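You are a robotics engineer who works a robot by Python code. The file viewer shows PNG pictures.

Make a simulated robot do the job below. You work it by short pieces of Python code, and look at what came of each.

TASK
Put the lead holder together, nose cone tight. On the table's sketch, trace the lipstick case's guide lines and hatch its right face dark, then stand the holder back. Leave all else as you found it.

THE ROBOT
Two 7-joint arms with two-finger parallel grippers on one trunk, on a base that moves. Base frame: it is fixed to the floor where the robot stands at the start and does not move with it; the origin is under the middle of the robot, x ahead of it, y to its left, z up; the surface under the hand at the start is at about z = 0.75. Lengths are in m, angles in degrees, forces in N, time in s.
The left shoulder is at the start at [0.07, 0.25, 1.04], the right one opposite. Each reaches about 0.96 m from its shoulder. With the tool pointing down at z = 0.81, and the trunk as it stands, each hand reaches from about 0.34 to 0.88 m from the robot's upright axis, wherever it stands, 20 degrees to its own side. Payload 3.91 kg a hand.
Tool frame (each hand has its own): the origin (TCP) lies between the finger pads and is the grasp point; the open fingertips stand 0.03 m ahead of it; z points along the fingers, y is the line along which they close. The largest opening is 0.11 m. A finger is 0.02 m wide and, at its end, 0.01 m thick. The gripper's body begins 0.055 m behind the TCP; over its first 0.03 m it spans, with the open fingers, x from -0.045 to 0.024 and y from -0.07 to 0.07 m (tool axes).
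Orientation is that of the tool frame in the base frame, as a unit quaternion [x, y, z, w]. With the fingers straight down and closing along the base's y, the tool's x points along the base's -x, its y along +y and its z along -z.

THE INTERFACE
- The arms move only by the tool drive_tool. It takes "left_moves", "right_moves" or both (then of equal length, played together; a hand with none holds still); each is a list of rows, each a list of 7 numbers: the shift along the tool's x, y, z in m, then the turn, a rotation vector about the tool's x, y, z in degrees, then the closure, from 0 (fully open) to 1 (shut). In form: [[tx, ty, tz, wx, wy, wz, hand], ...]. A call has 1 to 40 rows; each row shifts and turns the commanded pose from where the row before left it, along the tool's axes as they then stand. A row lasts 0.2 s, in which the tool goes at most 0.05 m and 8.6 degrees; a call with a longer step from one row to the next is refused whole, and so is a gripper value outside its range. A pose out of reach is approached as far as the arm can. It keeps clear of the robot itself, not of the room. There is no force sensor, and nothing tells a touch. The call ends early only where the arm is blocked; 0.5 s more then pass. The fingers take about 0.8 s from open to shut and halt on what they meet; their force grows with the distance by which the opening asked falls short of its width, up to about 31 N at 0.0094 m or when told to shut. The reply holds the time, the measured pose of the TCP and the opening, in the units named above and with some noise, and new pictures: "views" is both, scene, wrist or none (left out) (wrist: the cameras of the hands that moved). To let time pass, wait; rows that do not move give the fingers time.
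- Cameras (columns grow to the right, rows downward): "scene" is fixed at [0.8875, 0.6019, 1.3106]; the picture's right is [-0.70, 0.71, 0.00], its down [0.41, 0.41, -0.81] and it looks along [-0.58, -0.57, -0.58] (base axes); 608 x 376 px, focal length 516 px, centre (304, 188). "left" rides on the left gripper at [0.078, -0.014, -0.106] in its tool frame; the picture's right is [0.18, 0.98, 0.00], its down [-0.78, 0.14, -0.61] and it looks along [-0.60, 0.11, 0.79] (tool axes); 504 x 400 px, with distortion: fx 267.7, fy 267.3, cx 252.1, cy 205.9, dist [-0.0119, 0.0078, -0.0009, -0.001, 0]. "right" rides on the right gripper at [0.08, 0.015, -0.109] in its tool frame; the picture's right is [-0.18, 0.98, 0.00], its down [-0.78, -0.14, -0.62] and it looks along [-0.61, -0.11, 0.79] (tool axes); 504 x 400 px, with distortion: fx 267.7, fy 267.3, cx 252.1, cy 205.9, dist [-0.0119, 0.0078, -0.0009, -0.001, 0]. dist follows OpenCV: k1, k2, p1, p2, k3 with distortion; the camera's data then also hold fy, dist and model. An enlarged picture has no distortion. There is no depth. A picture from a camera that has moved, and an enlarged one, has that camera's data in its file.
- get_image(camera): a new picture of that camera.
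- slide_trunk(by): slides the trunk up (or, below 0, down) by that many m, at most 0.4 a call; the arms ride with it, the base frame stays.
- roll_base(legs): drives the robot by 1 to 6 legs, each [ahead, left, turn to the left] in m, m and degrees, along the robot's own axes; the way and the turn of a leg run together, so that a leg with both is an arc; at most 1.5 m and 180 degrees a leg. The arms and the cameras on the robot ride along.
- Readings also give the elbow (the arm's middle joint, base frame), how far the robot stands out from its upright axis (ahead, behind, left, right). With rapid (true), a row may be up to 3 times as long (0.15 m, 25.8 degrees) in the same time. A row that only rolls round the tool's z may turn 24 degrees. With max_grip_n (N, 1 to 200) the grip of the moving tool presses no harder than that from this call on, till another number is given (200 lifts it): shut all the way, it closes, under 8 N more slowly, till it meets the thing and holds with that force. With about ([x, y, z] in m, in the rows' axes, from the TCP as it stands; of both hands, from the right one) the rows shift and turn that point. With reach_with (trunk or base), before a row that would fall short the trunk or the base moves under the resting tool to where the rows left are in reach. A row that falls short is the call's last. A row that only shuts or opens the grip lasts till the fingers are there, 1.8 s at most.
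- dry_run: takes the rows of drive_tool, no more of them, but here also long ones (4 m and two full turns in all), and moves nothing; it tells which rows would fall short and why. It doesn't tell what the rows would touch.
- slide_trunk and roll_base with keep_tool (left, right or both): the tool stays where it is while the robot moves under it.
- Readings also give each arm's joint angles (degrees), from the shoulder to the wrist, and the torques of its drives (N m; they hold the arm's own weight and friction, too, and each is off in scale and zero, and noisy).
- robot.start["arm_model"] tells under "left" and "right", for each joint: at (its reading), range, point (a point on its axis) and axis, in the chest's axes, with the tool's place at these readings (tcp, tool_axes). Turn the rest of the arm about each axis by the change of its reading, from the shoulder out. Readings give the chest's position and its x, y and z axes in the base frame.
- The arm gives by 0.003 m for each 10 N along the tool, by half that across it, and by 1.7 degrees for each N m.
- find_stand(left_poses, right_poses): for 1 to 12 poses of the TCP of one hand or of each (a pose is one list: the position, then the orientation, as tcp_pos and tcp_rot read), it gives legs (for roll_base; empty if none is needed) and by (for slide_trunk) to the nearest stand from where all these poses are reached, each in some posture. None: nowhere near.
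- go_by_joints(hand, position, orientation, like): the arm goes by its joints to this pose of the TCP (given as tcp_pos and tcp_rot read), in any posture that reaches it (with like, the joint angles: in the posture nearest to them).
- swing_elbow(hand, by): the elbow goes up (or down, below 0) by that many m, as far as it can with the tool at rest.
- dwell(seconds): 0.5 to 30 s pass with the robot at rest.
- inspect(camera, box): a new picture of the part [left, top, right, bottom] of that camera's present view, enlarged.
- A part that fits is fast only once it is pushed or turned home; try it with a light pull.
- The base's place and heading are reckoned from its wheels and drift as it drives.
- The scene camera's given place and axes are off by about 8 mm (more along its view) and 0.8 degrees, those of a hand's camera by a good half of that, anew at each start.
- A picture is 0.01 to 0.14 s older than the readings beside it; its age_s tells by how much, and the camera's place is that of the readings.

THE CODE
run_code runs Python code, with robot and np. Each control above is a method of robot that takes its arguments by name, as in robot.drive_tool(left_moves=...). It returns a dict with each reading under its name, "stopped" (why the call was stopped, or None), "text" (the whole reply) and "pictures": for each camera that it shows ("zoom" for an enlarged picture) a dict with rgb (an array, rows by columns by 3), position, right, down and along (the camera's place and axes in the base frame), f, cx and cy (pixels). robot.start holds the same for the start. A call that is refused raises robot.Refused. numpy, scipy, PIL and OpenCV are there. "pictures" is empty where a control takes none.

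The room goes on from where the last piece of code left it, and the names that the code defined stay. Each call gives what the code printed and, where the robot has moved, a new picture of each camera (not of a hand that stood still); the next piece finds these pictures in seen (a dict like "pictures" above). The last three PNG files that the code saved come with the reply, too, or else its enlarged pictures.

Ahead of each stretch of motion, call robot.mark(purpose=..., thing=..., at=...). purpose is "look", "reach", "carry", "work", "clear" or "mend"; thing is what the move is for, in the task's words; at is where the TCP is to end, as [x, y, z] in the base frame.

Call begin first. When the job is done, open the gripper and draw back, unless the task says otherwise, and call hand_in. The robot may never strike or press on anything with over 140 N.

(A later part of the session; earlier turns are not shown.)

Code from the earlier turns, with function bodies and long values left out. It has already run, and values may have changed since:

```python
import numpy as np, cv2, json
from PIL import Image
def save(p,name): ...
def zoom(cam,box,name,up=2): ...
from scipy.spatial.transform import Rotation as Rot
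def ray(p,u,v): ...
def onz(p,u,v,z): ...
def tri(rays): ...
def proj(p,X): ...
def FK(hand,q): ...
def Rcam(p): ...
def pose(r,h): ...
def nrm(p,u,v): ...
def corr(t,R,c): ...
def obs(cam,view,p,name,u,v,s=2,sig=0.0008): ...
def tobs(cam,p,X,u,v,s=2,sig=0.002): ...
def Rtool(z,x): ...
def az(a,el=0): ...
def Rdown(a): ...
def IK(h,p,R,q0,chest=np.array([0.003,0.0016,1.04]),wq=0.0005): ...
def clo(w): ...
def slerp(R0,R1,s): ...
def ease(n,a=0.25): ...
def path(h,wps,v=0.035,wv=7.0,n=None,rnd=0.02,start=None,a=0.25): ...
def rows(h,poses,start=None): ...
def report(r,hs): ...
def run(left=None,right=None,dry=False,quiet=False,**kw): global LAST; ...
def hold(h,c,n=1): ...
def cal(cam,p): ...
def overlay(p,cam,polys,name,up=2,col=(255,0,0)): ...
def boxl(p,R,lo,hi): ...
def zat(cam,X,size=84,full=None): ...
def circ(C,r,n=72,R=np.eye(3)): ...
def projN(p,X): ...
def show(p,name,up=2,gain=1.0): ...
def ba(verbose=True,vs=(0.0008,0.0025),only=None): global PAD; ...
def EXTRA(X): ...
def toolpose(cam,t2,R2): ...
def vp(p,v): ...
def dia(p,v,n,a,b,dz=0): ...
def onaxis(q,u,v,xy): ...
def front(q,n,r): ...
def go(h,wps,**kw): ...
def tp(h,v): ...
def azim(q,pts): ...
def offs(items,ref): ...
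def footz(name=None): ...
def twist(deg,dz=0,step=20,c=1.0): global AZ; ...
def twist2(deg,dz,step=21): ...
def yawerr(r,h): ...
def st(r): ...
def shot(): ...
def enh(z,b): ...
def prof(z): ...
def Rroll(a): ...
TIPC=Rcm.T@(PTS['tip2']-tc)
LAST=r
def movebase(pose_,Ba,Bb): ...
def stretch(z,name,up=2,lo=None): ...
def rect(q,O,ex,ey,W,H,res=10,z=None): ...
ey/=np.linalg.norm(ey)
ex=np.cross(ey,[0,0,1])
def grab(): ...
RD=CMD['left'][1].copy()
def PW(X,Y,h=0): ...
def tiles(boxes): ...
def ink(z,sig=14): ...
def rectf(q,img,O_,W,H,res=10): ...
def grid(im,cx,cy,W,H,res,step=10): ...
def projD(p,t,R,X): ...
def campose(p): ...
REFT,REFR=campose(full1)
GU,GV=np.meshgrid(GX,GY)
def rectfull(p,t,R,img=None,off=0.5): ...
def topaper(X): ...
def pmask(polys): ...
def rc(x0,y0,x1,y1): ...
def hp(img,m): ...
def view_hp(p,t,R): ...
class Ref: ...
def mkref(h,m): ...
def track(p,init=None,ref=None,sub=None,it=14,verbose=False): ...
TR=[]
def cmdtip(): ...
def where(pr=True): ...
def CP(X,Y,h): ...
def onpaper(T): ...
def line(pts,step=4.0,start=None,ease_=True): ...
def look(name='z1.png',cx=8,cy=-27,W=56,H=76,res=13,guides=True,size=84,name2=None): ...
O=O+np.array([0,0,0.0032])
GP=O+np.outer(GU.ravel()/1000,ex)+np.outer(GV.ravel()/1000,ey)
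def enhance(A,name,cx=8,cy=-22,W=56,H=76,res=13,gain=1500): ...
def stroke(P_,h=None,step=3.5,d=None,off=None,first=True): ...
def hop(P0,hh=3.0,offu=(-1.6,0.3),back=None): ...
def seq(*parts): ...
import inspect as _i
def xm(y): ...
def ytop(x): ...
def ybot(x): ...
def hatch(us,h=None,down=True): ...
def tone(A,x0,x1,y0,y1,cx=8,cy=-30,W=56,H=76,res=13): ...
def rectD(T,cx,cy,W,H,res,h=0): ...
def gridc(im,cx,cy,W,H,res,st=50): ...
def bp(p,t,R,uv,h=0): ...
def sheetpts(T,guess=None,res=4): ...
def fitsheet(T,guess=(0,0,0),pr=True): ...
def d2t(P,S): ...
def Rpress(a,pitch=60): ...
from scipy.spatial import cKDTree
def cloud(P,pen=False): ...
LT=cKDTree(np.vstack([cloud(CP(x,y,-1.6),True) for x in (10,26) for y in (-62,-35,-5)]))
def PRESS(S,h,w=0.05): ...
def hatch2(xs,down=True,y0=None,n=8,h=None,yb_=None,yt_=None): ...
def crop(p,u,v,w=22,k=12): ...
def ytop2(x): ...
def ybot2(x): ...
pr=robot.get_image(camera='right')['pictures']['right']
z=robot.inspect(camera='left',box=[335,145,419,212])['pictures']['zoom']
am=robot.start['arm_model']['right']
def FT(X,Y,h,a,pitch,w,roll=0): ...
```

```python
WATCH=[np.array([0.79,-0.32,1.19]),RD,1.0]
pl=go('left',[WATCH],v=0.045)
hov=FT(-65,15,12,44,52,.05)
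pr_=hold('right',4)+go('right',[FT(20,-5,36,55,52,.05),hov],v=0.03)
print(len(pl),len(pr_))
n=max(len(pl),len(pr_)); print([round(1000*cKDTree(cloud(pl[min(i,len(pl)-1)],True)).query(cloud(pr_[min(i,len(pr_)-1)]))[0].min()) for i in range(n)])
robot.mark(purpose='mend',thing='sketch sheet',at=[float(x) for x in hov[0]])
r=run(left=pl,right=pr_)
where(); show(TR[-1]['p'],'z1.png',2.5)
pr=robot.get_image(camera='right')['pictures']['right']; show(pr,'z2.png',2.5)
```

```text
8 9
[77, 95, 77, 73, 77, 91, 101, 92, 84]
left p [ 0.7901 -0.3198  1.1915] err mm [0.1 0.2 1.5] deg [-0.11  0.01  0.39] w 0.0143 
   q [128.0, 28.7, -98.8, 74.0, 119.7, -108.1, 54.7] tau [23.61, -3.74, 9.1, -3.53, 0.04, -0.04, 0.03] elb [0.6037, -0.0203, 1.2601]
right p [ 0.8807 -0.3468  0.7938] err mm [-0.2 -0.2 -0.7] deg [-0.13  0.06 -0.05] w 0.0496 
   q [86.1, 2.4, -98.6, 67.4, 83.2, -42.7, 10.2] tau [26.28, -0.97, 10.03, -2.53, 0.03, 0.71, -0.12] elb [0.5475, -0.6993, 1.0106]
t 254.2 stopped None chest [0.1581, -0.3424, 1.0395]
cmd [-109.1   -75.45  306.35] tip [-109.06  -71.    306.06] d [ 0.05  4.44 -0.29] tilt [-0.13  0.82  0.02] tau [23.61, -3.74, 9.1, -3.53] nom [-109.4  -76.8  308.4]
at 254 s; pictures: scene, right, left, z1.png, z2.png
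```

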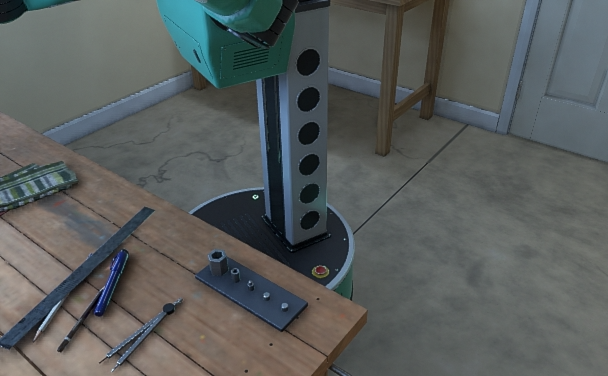

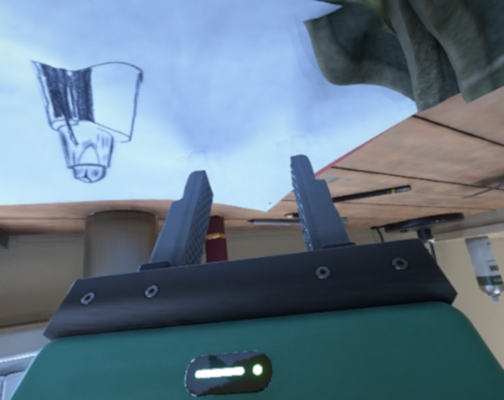

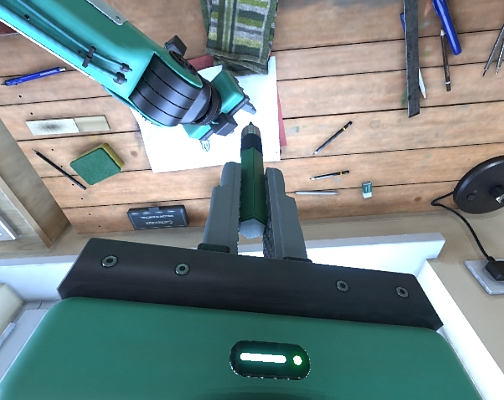

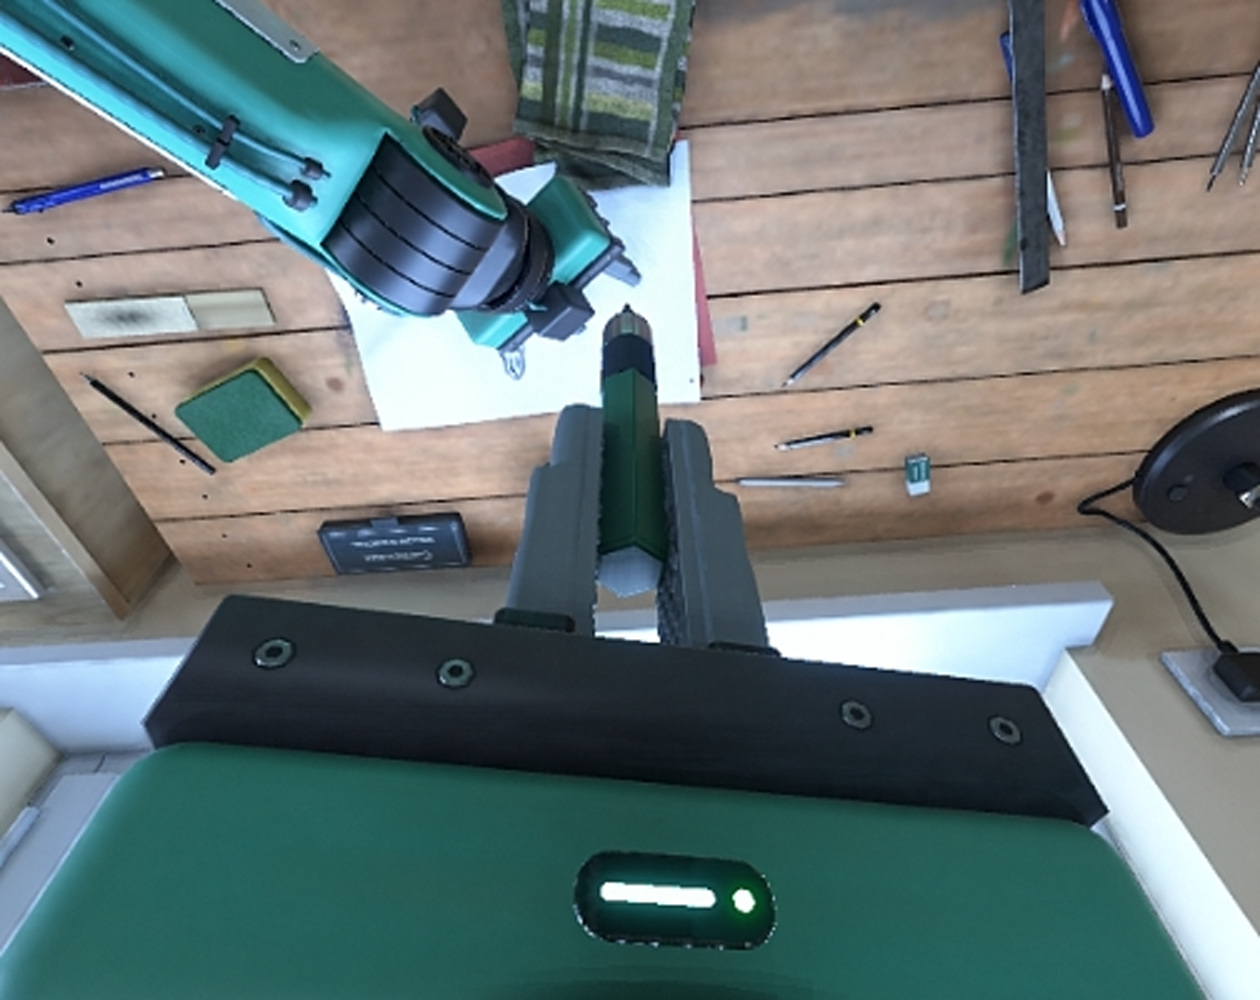

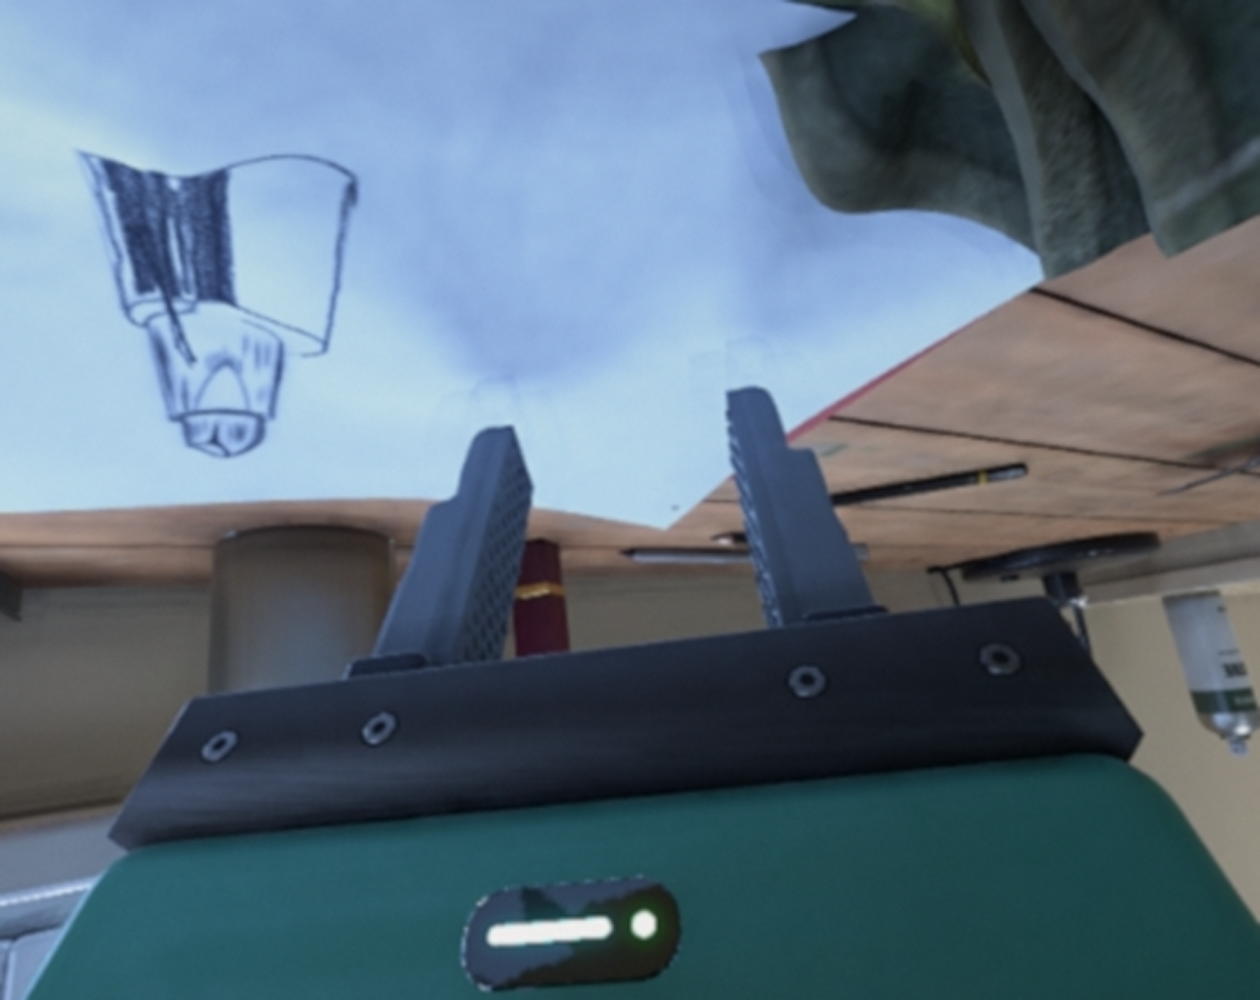

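```python
robot.mark(purpose='mend',thing='sketch sheet',at=[float(x) for x in FT(-70,-9,-2,50.7,52,.05)[0]])
def SL(s,h=-2.2): return FT(-65-5*s,15-25*s,h,44+6.7*s,52,.05)
ps=[SL(0,h) for h in (9,5,2,0,-1.3,-2.2)]+[SL(0.5*s) for s in ease(7,0.25)]
r=run(right=ps)
def topview(name='z1.png',cx=0,cy=0,W=440,H=340,res=2.5,box=None):
    T=TR[-1]; z=robot.inspect(camera='left',box=box or [120,30,320,189])['pictures']['zoom']
    q=dict(z); q['dist']=None
    im=rectD(dict(p=q,t=T['t'],R=T['R']),cx,cy,W,H,res); Image.fromarray(gridc(im,cx,cy,W,H,res)).save(name); return z
where(); topview()
```

```text
right p [ 0.8693 -0.3481  0.7828] err mm [ 0.6 -0.   2.5] deg [ 0.23 -0.39 -0.07] w 0.0496 
   q [84.5, 3.9, -98.1, 69.4, 83.4, -41.9, 6.6] tau [21.54, -0.54, 6.42, -2.5, 0.31, -0.35, 0.0] elb [0.5431, -0.7087, 0.9998]
t 257.0 stopped None chest [0.1576, -0.3423, 1.0396]
cmd [-109.1   -75.45  306.35] tip [-109.91  -70.54  307.55] d [-0.81  4.91  1.19] tilt [-0.07  0.98  0.06] tau [22.73, -3.88, 8.33, -3.59] nom [-109.5  -76.9  308.4]
at 257 s; pictures: scene, right, z1.png
```

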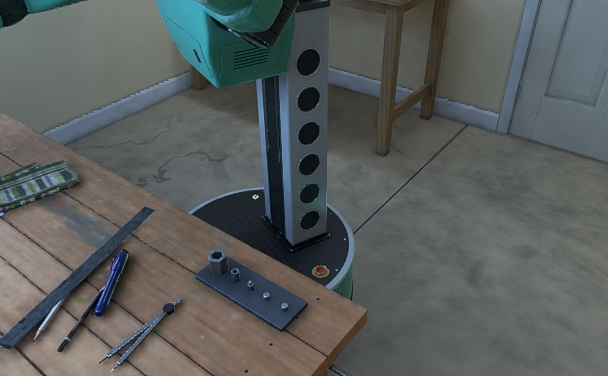

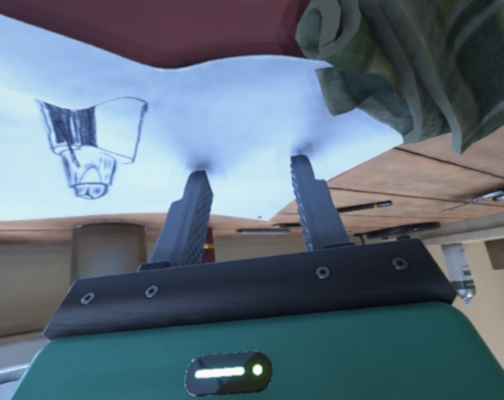

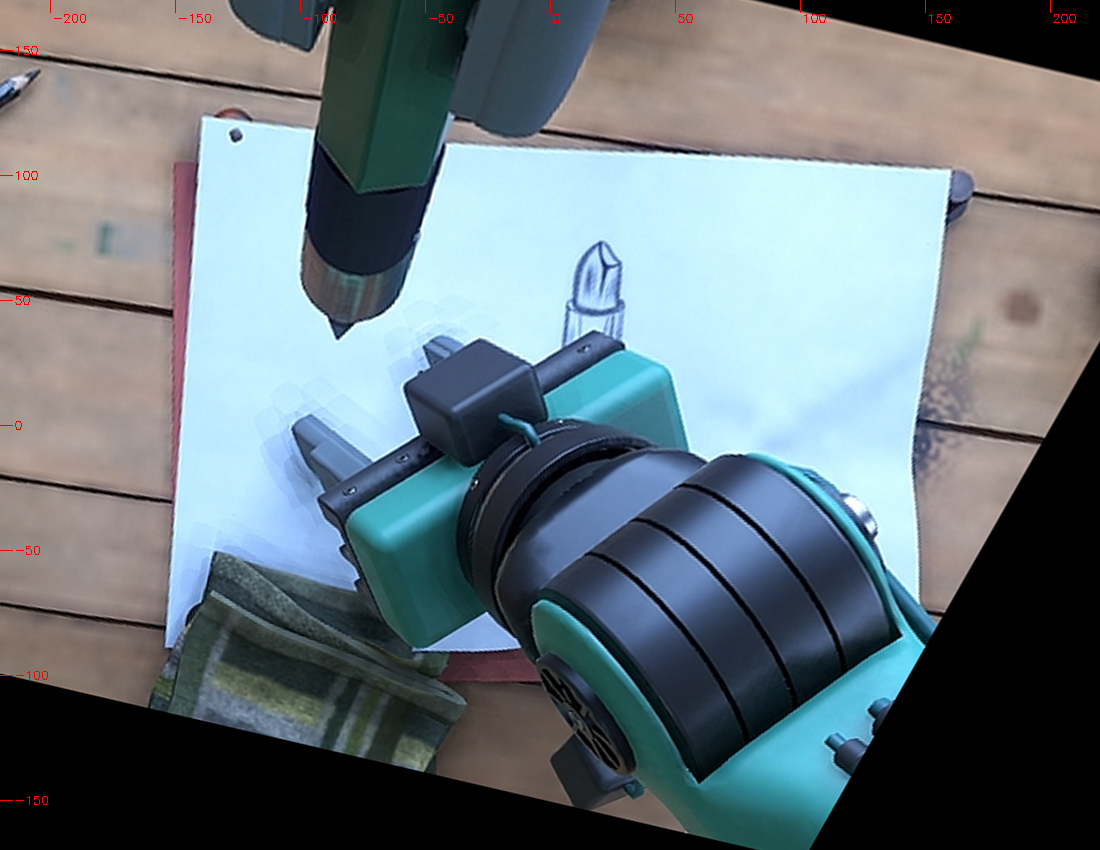

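```python
r=run(right=[SL(0.5+0.65*s,-2.0) for s in ease(8,0.25)])
where(); topview()
```

```text
right p [ 0.8547 -0.35    0.7825] err mm [ 1.8 -0.   2. ] deg [ 0.13 -0.06 -0.24] w 0.0496 
   q [83.9, 5.8, -97.1, 72.3, 85.1, -42.5, 1.9] tau [22.47, -2.07, 8.22, -1.14, 0.35, 0.07, -0.01] elb [0.5394, -0.7219, 0.996]
t 258.9 stopped None chest [0.1577, -0.3424, 1.0396]
cmd [-109.1   -75.45  306.35] tip [-108.35  -70.27  307.22] d [0.75 5.18 0.87] tilt [-0.23  1.   -0.  ] tau [22.95, -3.45, 8.58, -4.19] nom [-109.3  -76.8  308.4]
at 259 s; pictures: scene, right, z1.png
```

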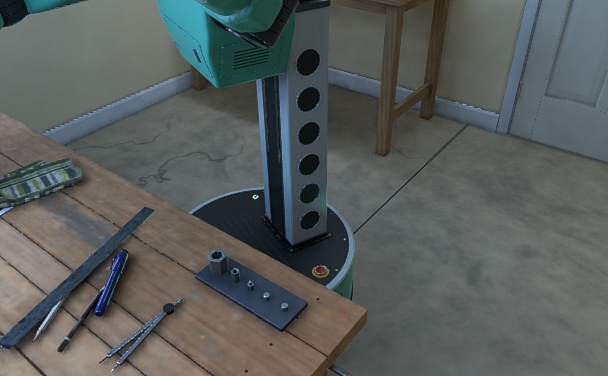

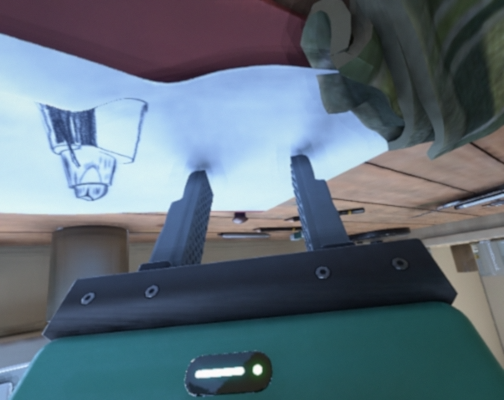

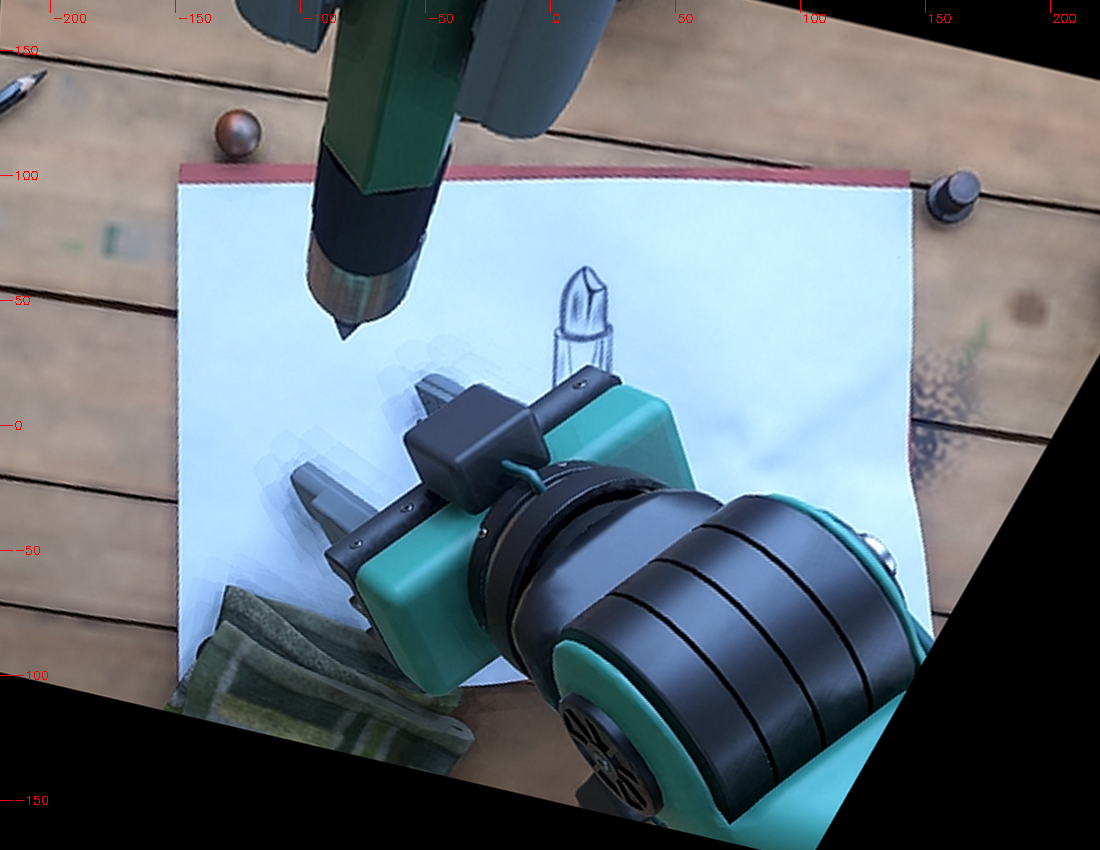

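```python
T=TR[-1]
def zl(X,size=42):
    u,v=projD(T['p'],T['t'],T['R'],X[None])[0]; w=size;h=size*400/504
    z=robot.inspect(camera='left',box=[float(u-w/2),float(v-h/2),float(u+w/2),float(v+h/2)])['pictures']['zoom']
    q=dict(z); q.update(position=T['t'],right=T['R'][:,0],down=T['R'][:,1],along=T['R'][:,2]); q['dist']=None; return q
wl=zl(PW(-125,111,5),60); wr=zl(PW(159,87,5),60)
show(wl,'z1.png',2); show(wr,'z2.png',2)
wl2=zat('right',PW(-125,111,5)); show(wl2,'z3.png',2)
print(wl['f'],wl['cx'],wl['cy'],wr['f'],wl2['f'])
```

```text
2213.0 43.0 651.5 2220.8 1584.6
at 259 s; pictures: z1.png, z2.png, z3.png
```

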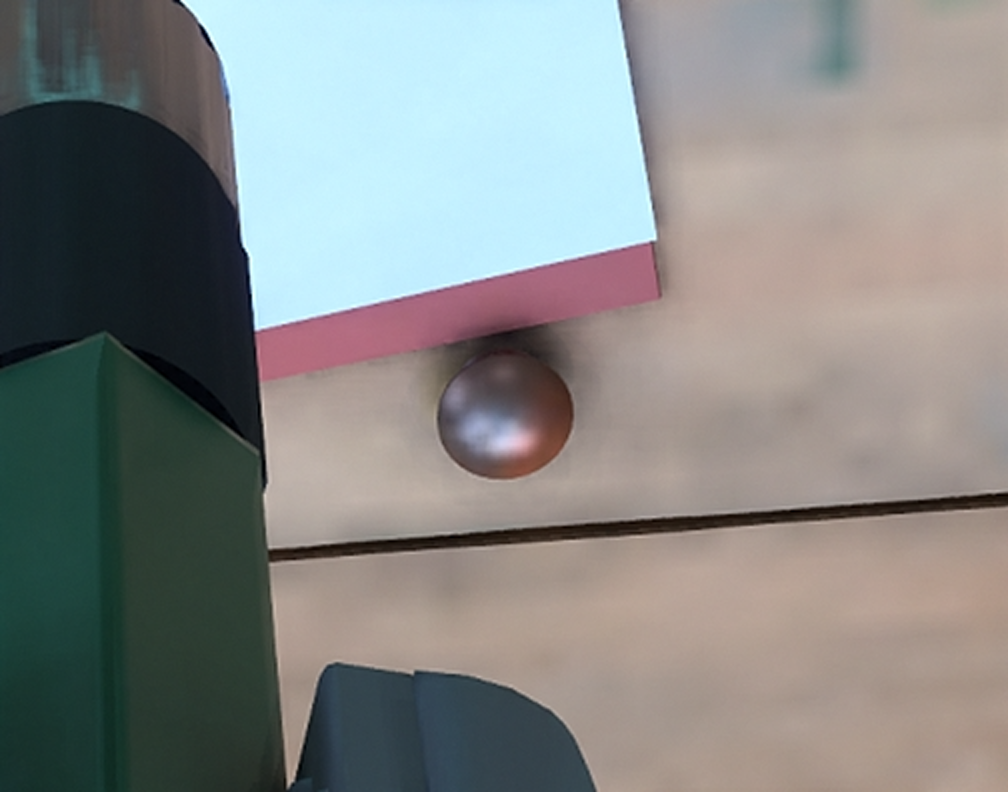

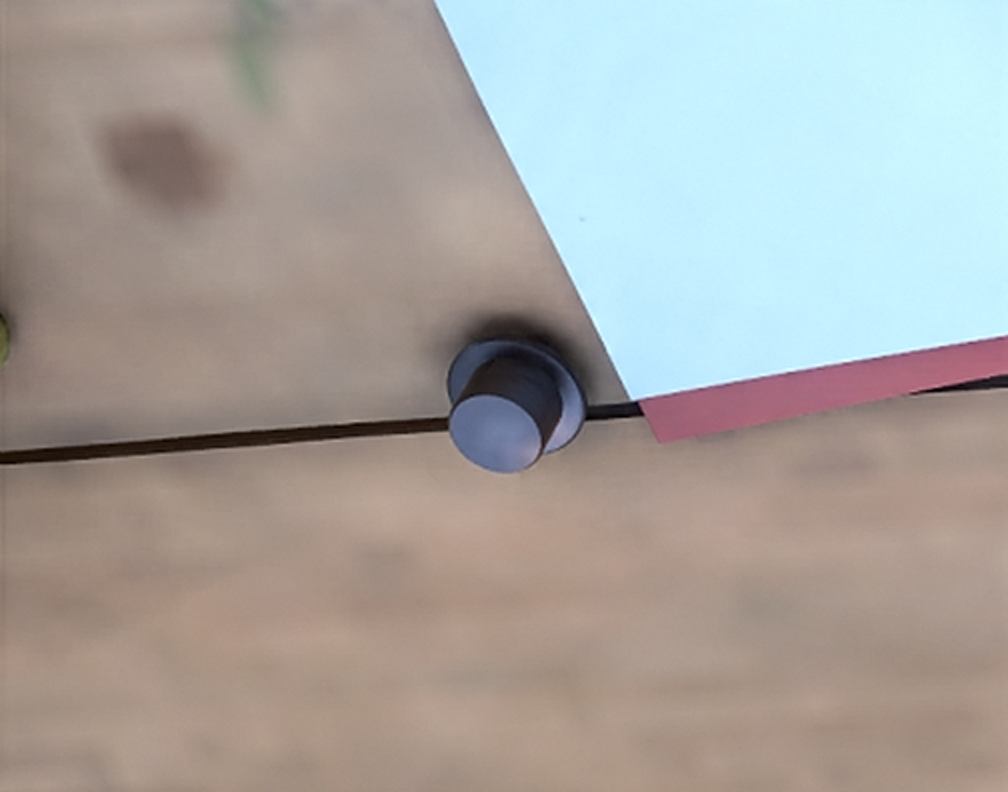

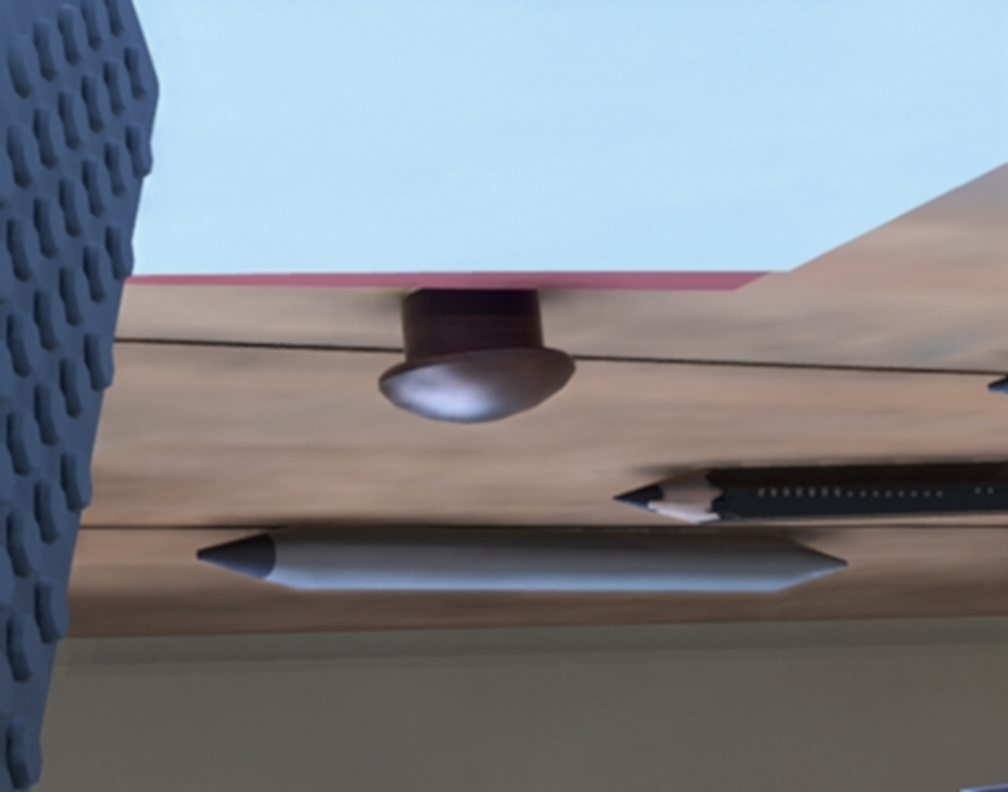

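```python
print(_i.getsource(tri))
WL=tri([(wl,252.5,206.5),(cal('right',wl2),238.5,187.5)]) if True else None
print(WL, topaper(WL[0] if isinstance(WL,tuple) else WL))
for h in (-2,0,2): print(topaper(onz(wr,258,198.5,O[2]+h/1000)).round(1), topaper(onz(wr,248.5,216.5,O[2]+(h+11)/1000)).round(1))
LT=cKDTree(np.vstack([cloud(CP(x,y,-1.6),True) for x in (14,27) for y in (-66,-35,-10)]))
for F in [(20,-90),(25,-88),(35,-86)]:
  for A_ in (25,38,55,70):
    print(F,A_,[round(1000*LT.query(cloud(FT(*F,0,A_,pit,.04)))[0].min()) for pit in (44,47,50)])
```

```text
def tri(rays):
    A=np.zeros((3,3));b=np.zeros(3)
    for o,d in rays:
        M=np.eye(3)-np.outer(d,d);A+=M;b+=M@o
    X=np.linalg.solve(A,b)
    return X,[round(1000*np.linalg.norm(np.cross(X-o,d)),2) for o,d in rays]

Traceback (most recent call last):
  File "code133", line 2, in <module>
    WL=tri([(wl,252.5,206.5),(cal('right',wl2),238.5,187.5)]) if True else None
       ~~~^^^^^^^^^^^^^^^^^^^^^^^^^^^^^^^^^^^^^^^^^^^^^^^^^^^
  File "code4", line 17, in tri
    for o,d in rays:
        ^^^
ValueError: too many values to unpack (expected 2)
at 259 s; pictures: none, as the robot has not moved
```

```python
WL,res_=tri([ray(wl,252.5,206.5),ray(cal('right',wl2),238.5,187.5)])
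print(topaper(WL).round(1),res_)
for h in (-2,0,2): print(topaper(onz(wr,258,198.5,O[2]+h/1000)).round(1), topaper(onz(wr,248.5,216.5,O[2]+(h+11)/1000)).round(1))
LT=cKDTree(np.vstack([cloud(CP(x,y,-1.6),True) for x in (14,27) for y in (-66,-35,-10)]))
for F in [(20,-90),(25,-88),(35,-86)]:
  for A_ in (25,38,55,70):
    print(F,A_,[round(1000*LT.query(cloud(FT(*F,0,A_,pit,.04)))[0].min()) for pit in (44,47,50)])
```

```text
[-124.6  114.9    2.2] [np.float64(0.17), np.float64(0.17)]
[161.2  90.7  -2. ] [160.6  90.5   9. ]
[160.2  89.8   0. ] [159.5  89.6  11. ]
[159.2  89.    2. ] [158.4  88.7  13. ]
(20, -90) 25 [12, 11, 10]
(20, -90) 38 [9, 9, 5]
(20, -90) 55 [5, 4, 4]
(20, -90) 70 [5, 4, 4]
(25, -88) 25 [9, 9, 8]
(25, -88) 38 [12, 11, 7]
(25, -88) 55 [7, 6, 5]
(25, -88) 70 [5, 1, 2]
(35, -86) 25 [10, 9, 8]
(35, -86) 38 [9, 8, 7]
(35, -86) 55 [10, 9, 6]
(35, -86) 70 [11, 9, 6]
at 259 s; pictures: none, as the robot has not moved
```

```python
def cloud(P,pen=False):
    g=lambda a,b,c:np.array(np.meshgrid(a,b,c)).reshape(3,-1).T
    L=np.linspace; w=0.007 if pen else (1-P[2])*0.055
    pts=[g(L(-.011,.011,3),[-w-.013,-w,w,w+.013],L(-.055,.03,12)),g(L(-.045,.024,8),L(-.07,.07,15),L(-.085,-.055,4)),g(L(-.035,.035,8),L(-.075,.075,15),L(-.13,-.085,5)),g(L(-.062,-.03,4),L(-.022,.022,4),L(-.12,-.07,5)),g(L(.06,.12,5),L(-.04,.04,5),L(-.15,-.09,5)),g(L(-.05,.05,7),L(-.05,.05,7),L(-.26,-.13,9))]
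    if pen: pts+= [g([0],[0],L(0.11,.129,5)),g([-.008,0,.008],[-.008,0,.008],L(0,.11,23))]
    return np.vstack(pts)@P[1].T+P[0]
LP=np.vstack([cloud(CP(x,y,-1.6),True) for x in (14,27) for y in (-66,-35,-10)]); LT=cKDTree(LP)
for F in [(20,-90),(28,-88),(45,-84),(60,-78)]:
  for A_ in (20,38,55,70):
    o=[]
    for pit in (44,48):
        c=cloud(FT(*F,0,A_,pit,.04)); d,i=LT.query(c); k=d.argmin(); o.append((round(1000*d[k]),topaper(c[k]).round().tolist()))
    print(F,A_,o)
```

```text
(20, -90) 20 [(9, [39.0, -75.0, 13.0]), (9, [39.0, -74.0, 12.0])]
(20, -90) 38 [(4, [33.0, -70.0, 13.0]), (5, [35.0, -74.0, 18.0])]
(20, -90) 55 [(1, [27.0, -67.0, 13.0]), (1, [26.0, -66.0, 12.0])]
(20, -90) 70 [(1, [37.0, -62.0, 24.0]), (2, [36.0, -61.0, 23.0])]
(28, -88) 20 [(6, [7.0, -76.0, 13.0]), (6, [7.0, -75.0, 12.0])]
(28, -88) 38 [(9, [41.0, -68.0, 13.0]), (9, [41.0, -67.0, 12.0])]
(28, -88) 55 [(5, [38.0, -69.0, 18.0]), (4, [37.0, -68.0, 18.0])]
(28, -88) 70 [(2, [33.0, -67.0, 18.0]), (3, [36.0, -69.0, 23.0])]
(45, -84) 20 [(4, [24.0, -77.0, 18.0]), (3, [24.0, -76.0, 18.0])]
(45, -84) 38 [(6, [21.0, -79.0, 13.0]), (7, [21.0, -78.0, 12.0])]
(45, -84) 55 [(11, [21.0, -86.0, 13.0]), (11, [20.0, -85.0, 12.0])]
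(45, -84) 70 [(10, [45.0, -60.0, 13.0]), (10, [45.0, -59.0, 12.0])]
(60, -78) 20 [(1, [26.0, -66.0, 13.0]), (1, [26.0, -66.0, 12.0])]
(60, -78) 38 [(6, [24.0, -78.0, 13.0]), (6, [24.0, -77.0, 12.0])]
(60, -78) 55 [(8, [36.0, -80.0, 13.0]), (8, [35.0, -79.0, 12.0])]
(60, -78) 70 [(13, [37.0, -86.0, 13.0]), (12, [36.0, -86.0, 12.0])]
at 259 s; pictures: none, as the robot has not moved
```

```python
HOLD=lambda h: FT(26,-87,h,30,46,.055)
pr_=go('right',[FT(-71,-14,14,52,52,.055)+[0.008],FT(-15,-60,36,40,48,.055),HOLD(27),HOLD(3)+[0.007]],v=0.025)+[HOLD(0.5),HOLD(-1),HOLD(-2)]
pl=hold('left',6)+go('left',[CP(10,-20,110),CP(24,-12,22)],v=0.04)
n=max(len(pl),len(pr_)); print(len(pl),len(pr_),[round(1000*cKDTree(cloud(pl[min(i,len(pl)-1)],True)).query(cloud(pr_[min(i,len(pr_)-1)]))[0].min()) for i in range(n)])
print(round(1000*LT.query(cloud(HOLD(0)))[0].min()))
rr=run(left=pl,right=pr_,dry=True)
```

```text
11 16 [111, 100, 76, 61, 44, 37, 45, 69, 68, 55, 53, 55, 55, 57, 57, 58]
13
16 rows; every row is in reach
at 259 s; pictures: scene
```

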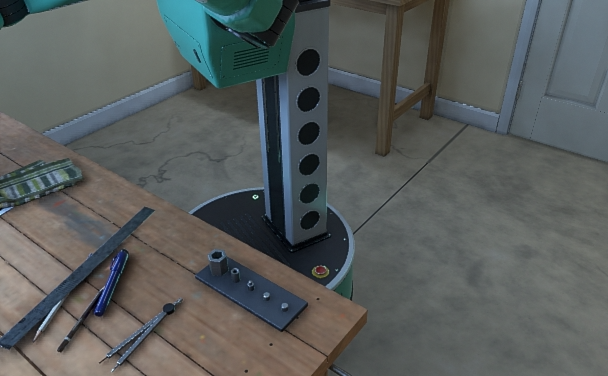

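```python
print([(topaper(p_[0]).round().tolist(),round(p_[2],2)) for p_ in pl])
print([(topaper(p_[0]).round().tolist(),round(p_[2],2)) for p_ in pr_])
```

```text
[([-110.0, -75.0, 435.0], 6), ([-104.0, -72.0, 425.0], 1.0), ([-88.0, -65.0, 399.0], 1.0), ([-68.0, -56.0, 366.0], 1.0), ([-48.0, -46.0, 333.0], 1.0), ([-28.0, -37.0, 300.0], 1.0), ([-8.0, -28.0, 267.0], 1.0), ([9.0, -20.0, 233.0], 1.0), ([16.0, -16.0, 194.0], 1.0), ([21.0, -13.0, 163.0], 1.0), ([23.0, -12.0, 151.0], 1.0)]
[([-64.0, -23.0, 28.0], 0.5), ([-64.0, -23.0, 33.0], 0.5), ([-64.0, -24.0, 40.0], 0.5), ([-50.0, -36.0, 47.0], 0.5), ([-33.0, -52.0, 54.0], 0.5), ([-15.0, -67.0, 61.0], 0.5), ([4.0, -82.0, 60.0], 0.5), ([23.0, -96.0, 55.0], 0.5), ([30.0, -101.0, 49.0], 0.5), ([30.0, -101.0, 42.0], 0.5), ([30.0, -101.0, 36.0], 0.5), ([30.0, -101.0, 31.0], 0.5), ([30.0, -101.0, 29.0], 0.5), ([30.0, -101.0, 27.0], 0.5), ([30.0, -101.0, 25.0], 0.5), ([30.0, -101.0, 24.0], 0.5)]
at 259 s; pictures: none, as the robot has not moved
```

```python
pl=hold('left',1.0,5)+go('left',[CP(10,-20,110),CP(24,-12,22)],v=0.04)
n=max(len(pl),len(pr_)); print([round(1000*cKDTree(cloud(pl[min(i,len(pl)-1)],True)).query(cloud(pr_[min(i,len(pr_)-1)]))[0].min()) for i in range(n)])
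robot.mark(purpose='mend',thing='sketch sheet',at=[float(x) for x in HOLD(-2)[0]])
r=run(left=pl,right=pr_)
where(); A=look(cy=-36,guides=False); show(TR[-1]['p'],'z2.png',2)
z=robot.inspect(camera='right',box=[150,90,360,257])['pictures']['zoom']; show(z,'z3.png',up=2)
```

```text
[111, 108, 104, 115, 129, 135, 129, 122, 105, 89, 78, 77, 78, 63, 57, 58]
left p [ 0.8879 -0.4285  0.9058] err mm [0.4 2.1 0.2] deg [0.   0.   0.39] w 0.0143 
   q [103.9, 16.0, -107.1, 62.9, 107.8, -84.5, 51.2] tau [28.87, -0.21, 9.27, -2.78, 0.07, -0.04, -0.01] elb [0.6731, -0.1247, 1.1304]
right p [ 0.8042 -0.4627  0.7805] err mm [ 0.5 -1.5  1.4] deg [ 0.14 -0.34 -0.12] w 0.0547 
   q [84.5, 23.4, -100.8, 96.5, 51.5, -42.1, 47.0] tau [21.17, -0.33, 7.33, -1.3, 0.27, 0.03, -0.12] elb [0.4872, -0.8294, 0.9992]
t 263.3 stopped None chest [0.1579, -0.3431, 1.0392]
cmd [ 24. -12.  22.] tip [ 20.77 -10.65  22.86] d [-3.23  1.35  0.86] tilt [0.05 0.34 0.06] tau [28.87, -0.21, 9.27, -2.78] nom [ 22.8 -11.2  22. ]
at 263 s; pictures: scene, right, left, z1.png, z2.png, z3.png
```

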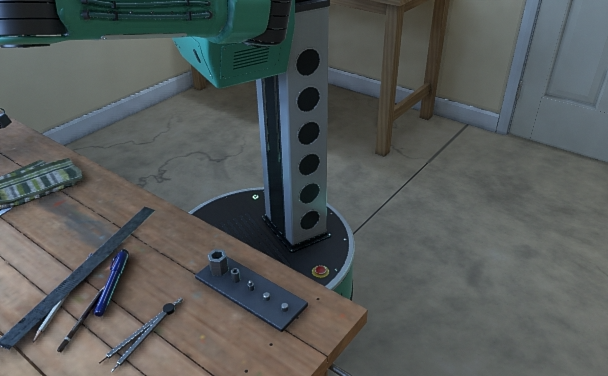

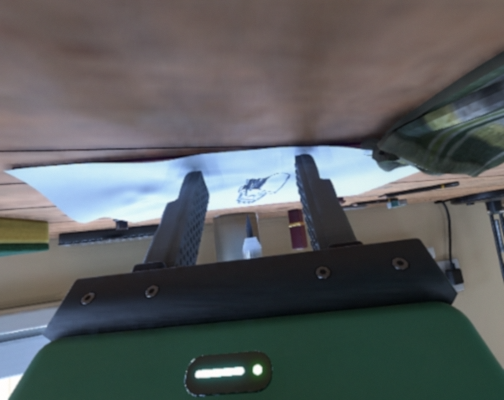

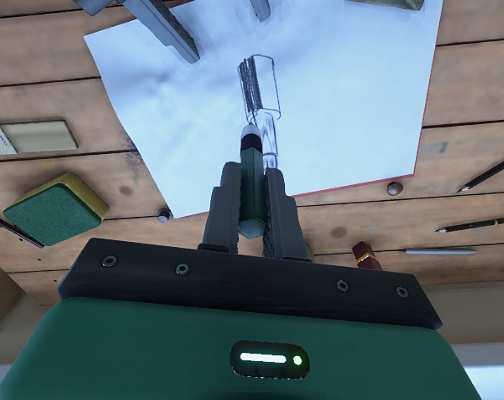

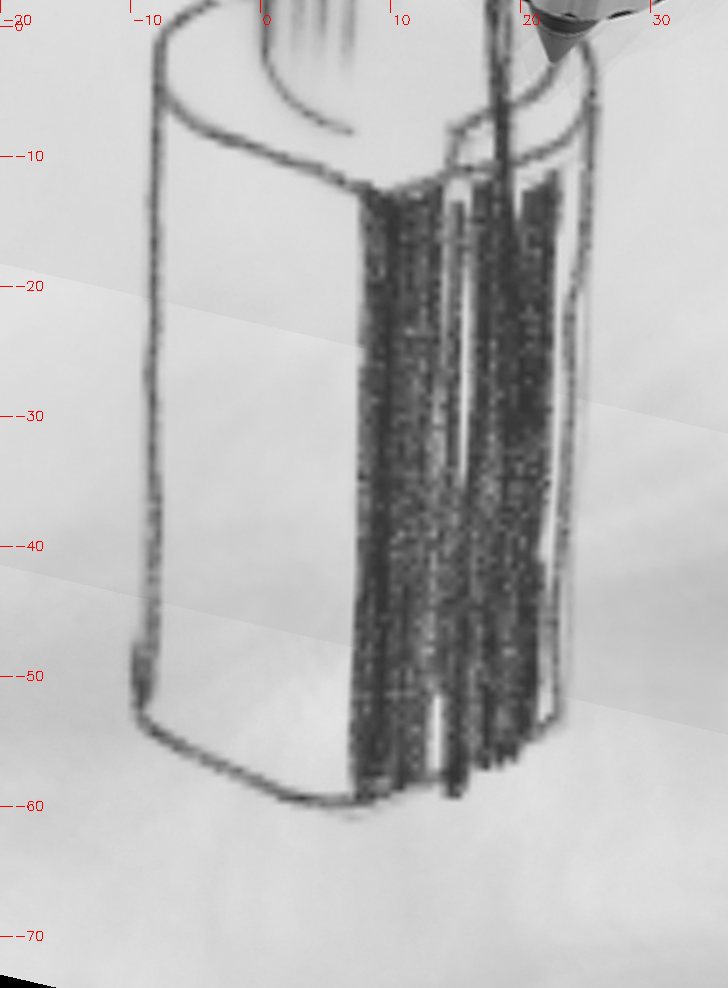

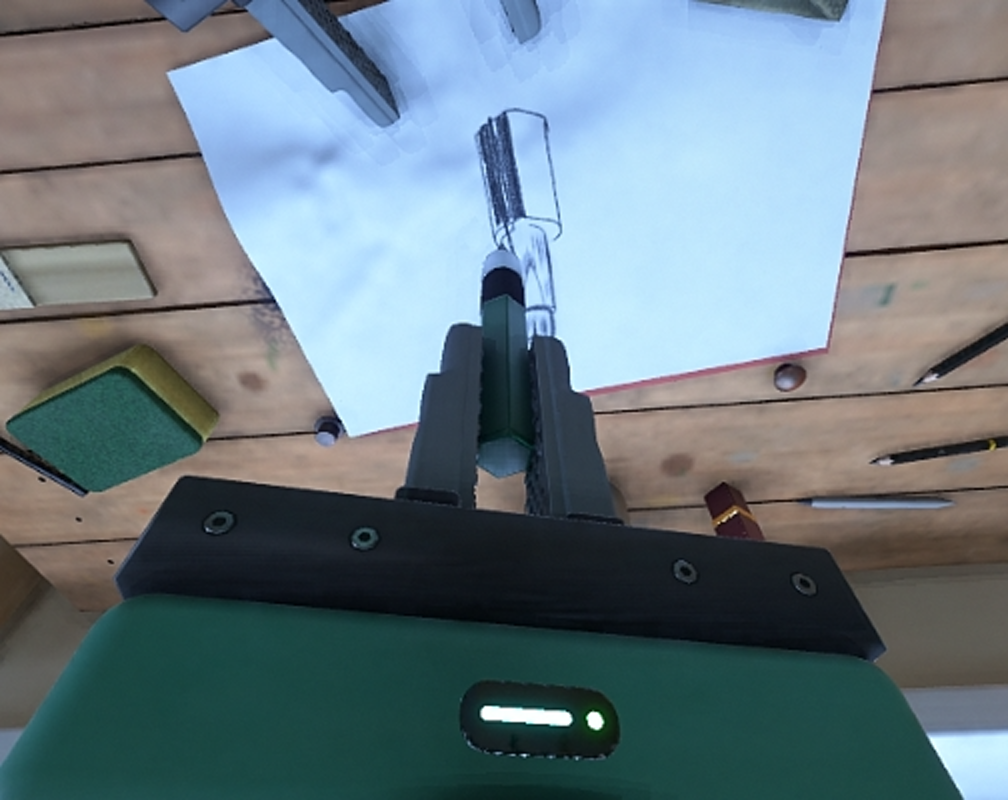

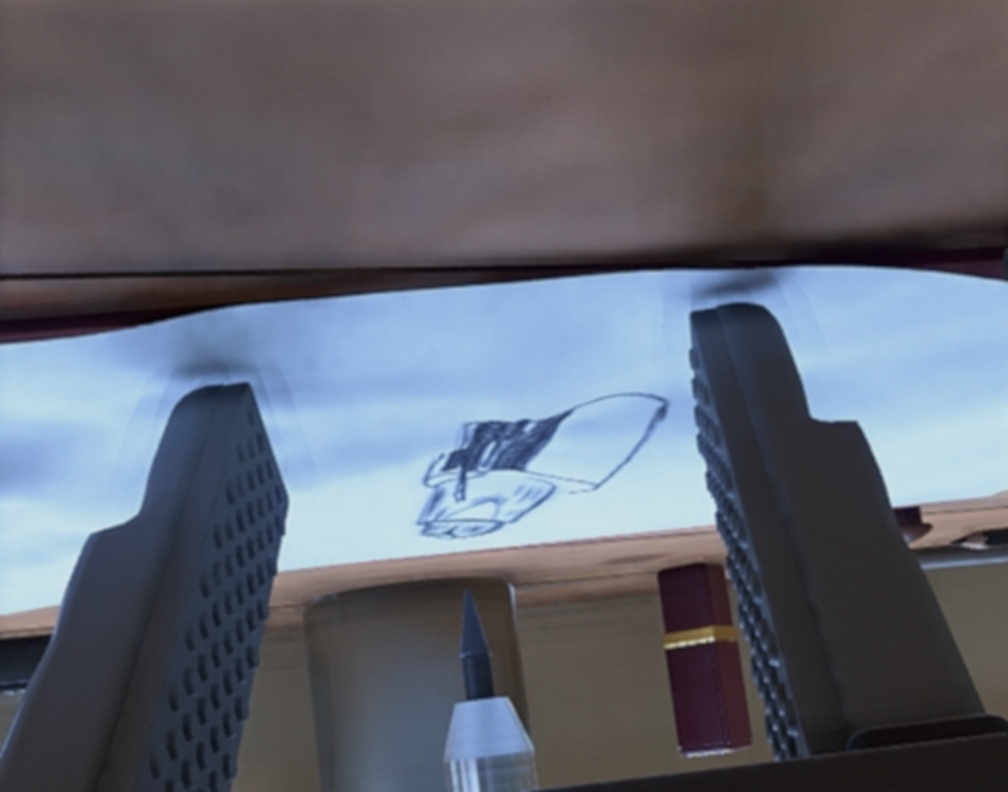

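```python
GXY=np.array([(GP-O)@ex,(GP-O)@ey]).T.reshape(GU.shape+(2,))*1000
SUB=(np.abs(GXY[...,0]+2)>178)|(GXY[...,1]>138)
def where(pr=True):
    p=robot.get_image(camera='left')['pictures']['left']; t,R=campose(p); tip=topaper(t+R@TIPC); c=cmdtip()
    t2,R2=track(p,sub=SUB); tip2=topaper(t2+R2@TIPC)
    TR.append(dict(p=p,t=t2,R=R2,tip=tip2,cmd=c,tau=LAST['left_joint torques']))
    if pr: print('cmd',c.round(2),'tip',tip2.round(2),'d',(tip2-c).round(2),'tilt',np.degrees(Rot.from_matrix(R2@REFR.T).as_rotvec()).round(2),'nom',tip.round(1),'\n  tau',LAST['left_joint torques'],'rot',LAST['left_tcp_rot'])
    return tip2
where()
robot.mark(purpose='work',thing="lipstick case's right face",at=[float(x) for x in CP(24,-56,4)[0]])
r=run(left=go('left',[CP(24,-55.5,9),CP(24,-55.5,4)+[0.003]],v=0.014),quiet=True)
where(); A=look(cy=-42,guides=False)
z=robot.inspect(camera='right',box=[205,135,305,214])['pictures']['zoom']; show(z,'z3.png',up=2)
```

```text
cmd [ 24. -12.  22.] tip [ 22.69 -10.77  22.  ] d [-1.31  1.23 -0.  ] tilt [0.08 0.12 0.06] nom [ 22.8 -11.2  22. ] 
  tau [28.87, -0.21, 9.27, -2.78, 0.07, -0.04, -0.01] rot [0.062, 0.998, 0.0, 0.0]
cmd [ 24.  -55.5   4. ] tip [ 22.46 -54.38   4.16] d [-1.54  1.12  0.16] tilt [-0.    0.05  0.01] nom [ 23.2 -55.    2.6] 
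  tau [28.2, -0.76, 9.73, -2.18, 0.14, -0.1, 0.02] rot [0.062, 0.998, 0.0, 0.0]
at 265 s; pictures: scene, left, z1.png, z3.png
```

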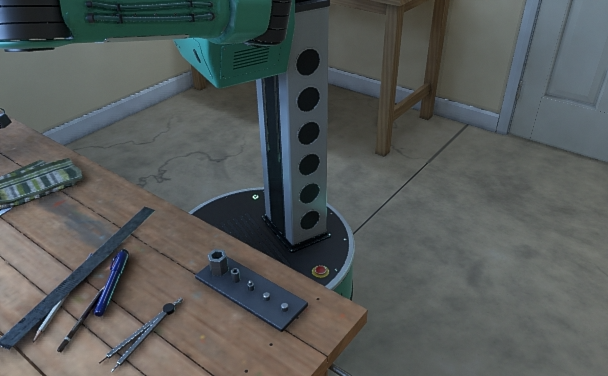

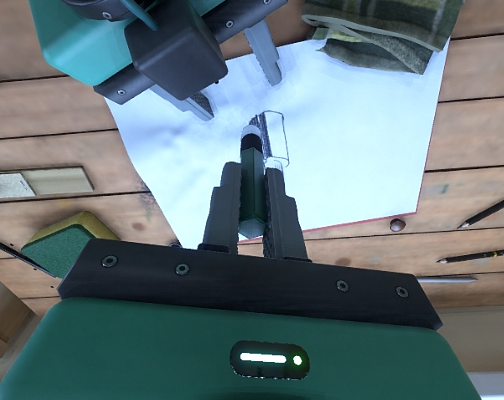

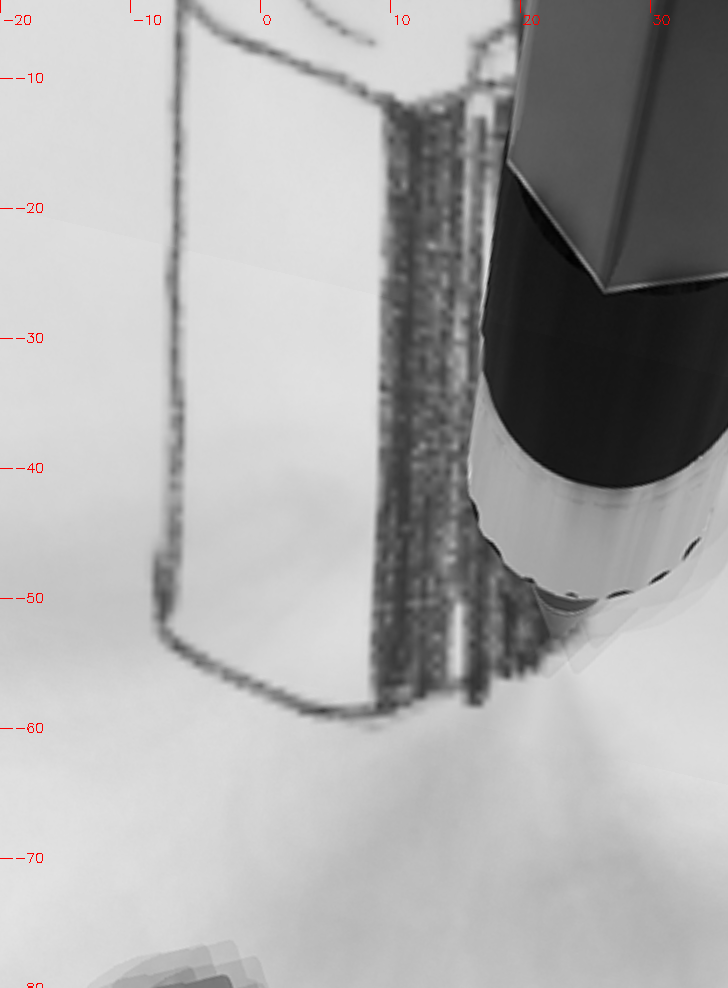

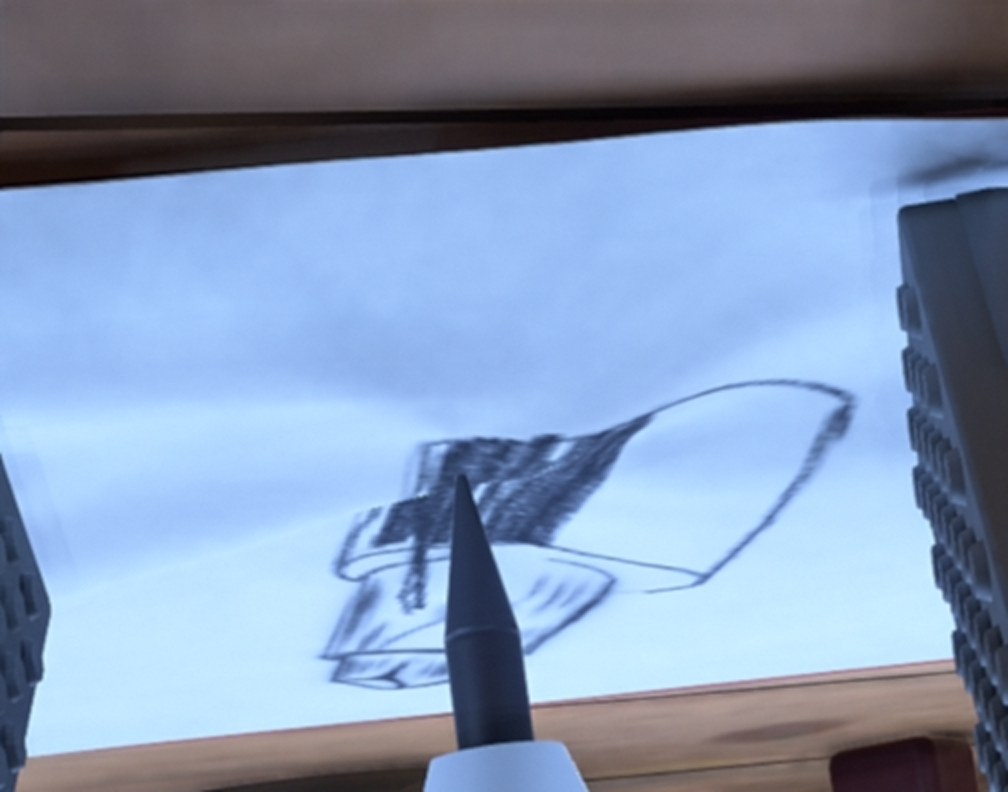

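```python
def xs(y): return np.interp(y,[-54,-40,-30,-20,-10],[23.5,23.8,24.3,24.7,25.2])
pts=[(25.0,-55.4,1.5),(25.1,-55.3,-0.3),(25.0,-54,-1.0)]+[(xs(y-2)+1.3,y,-1.3) for y in (-51,-47,-43,-39,-36)]
r=run(left=[CP(*p) for p in pts],quiet=True)
where(); A=look(cy=-42,guides=False)
z=robot.inspect(camera='right',box=[205,135,305,214])['pictures']['zoom']; show(z,'z3.png',up=2)
```

```text
cmd [ 25.2 -36.   -1.3] tip [ 24.02 -36.21  -0.99] d [-1.18 -0.21  0.31] tilt [-0.01  0.28 -0.01] nom [ 23.9 -36.2  -0.8] 
  tau [27.3, -1.03, 8.7, -2.96, -0.18, 0.13, -0.1] rot [0.062, 0.998, -0.001, -0.002]
at 267 s; pictures: scene, left, z1.png, z3.png
```

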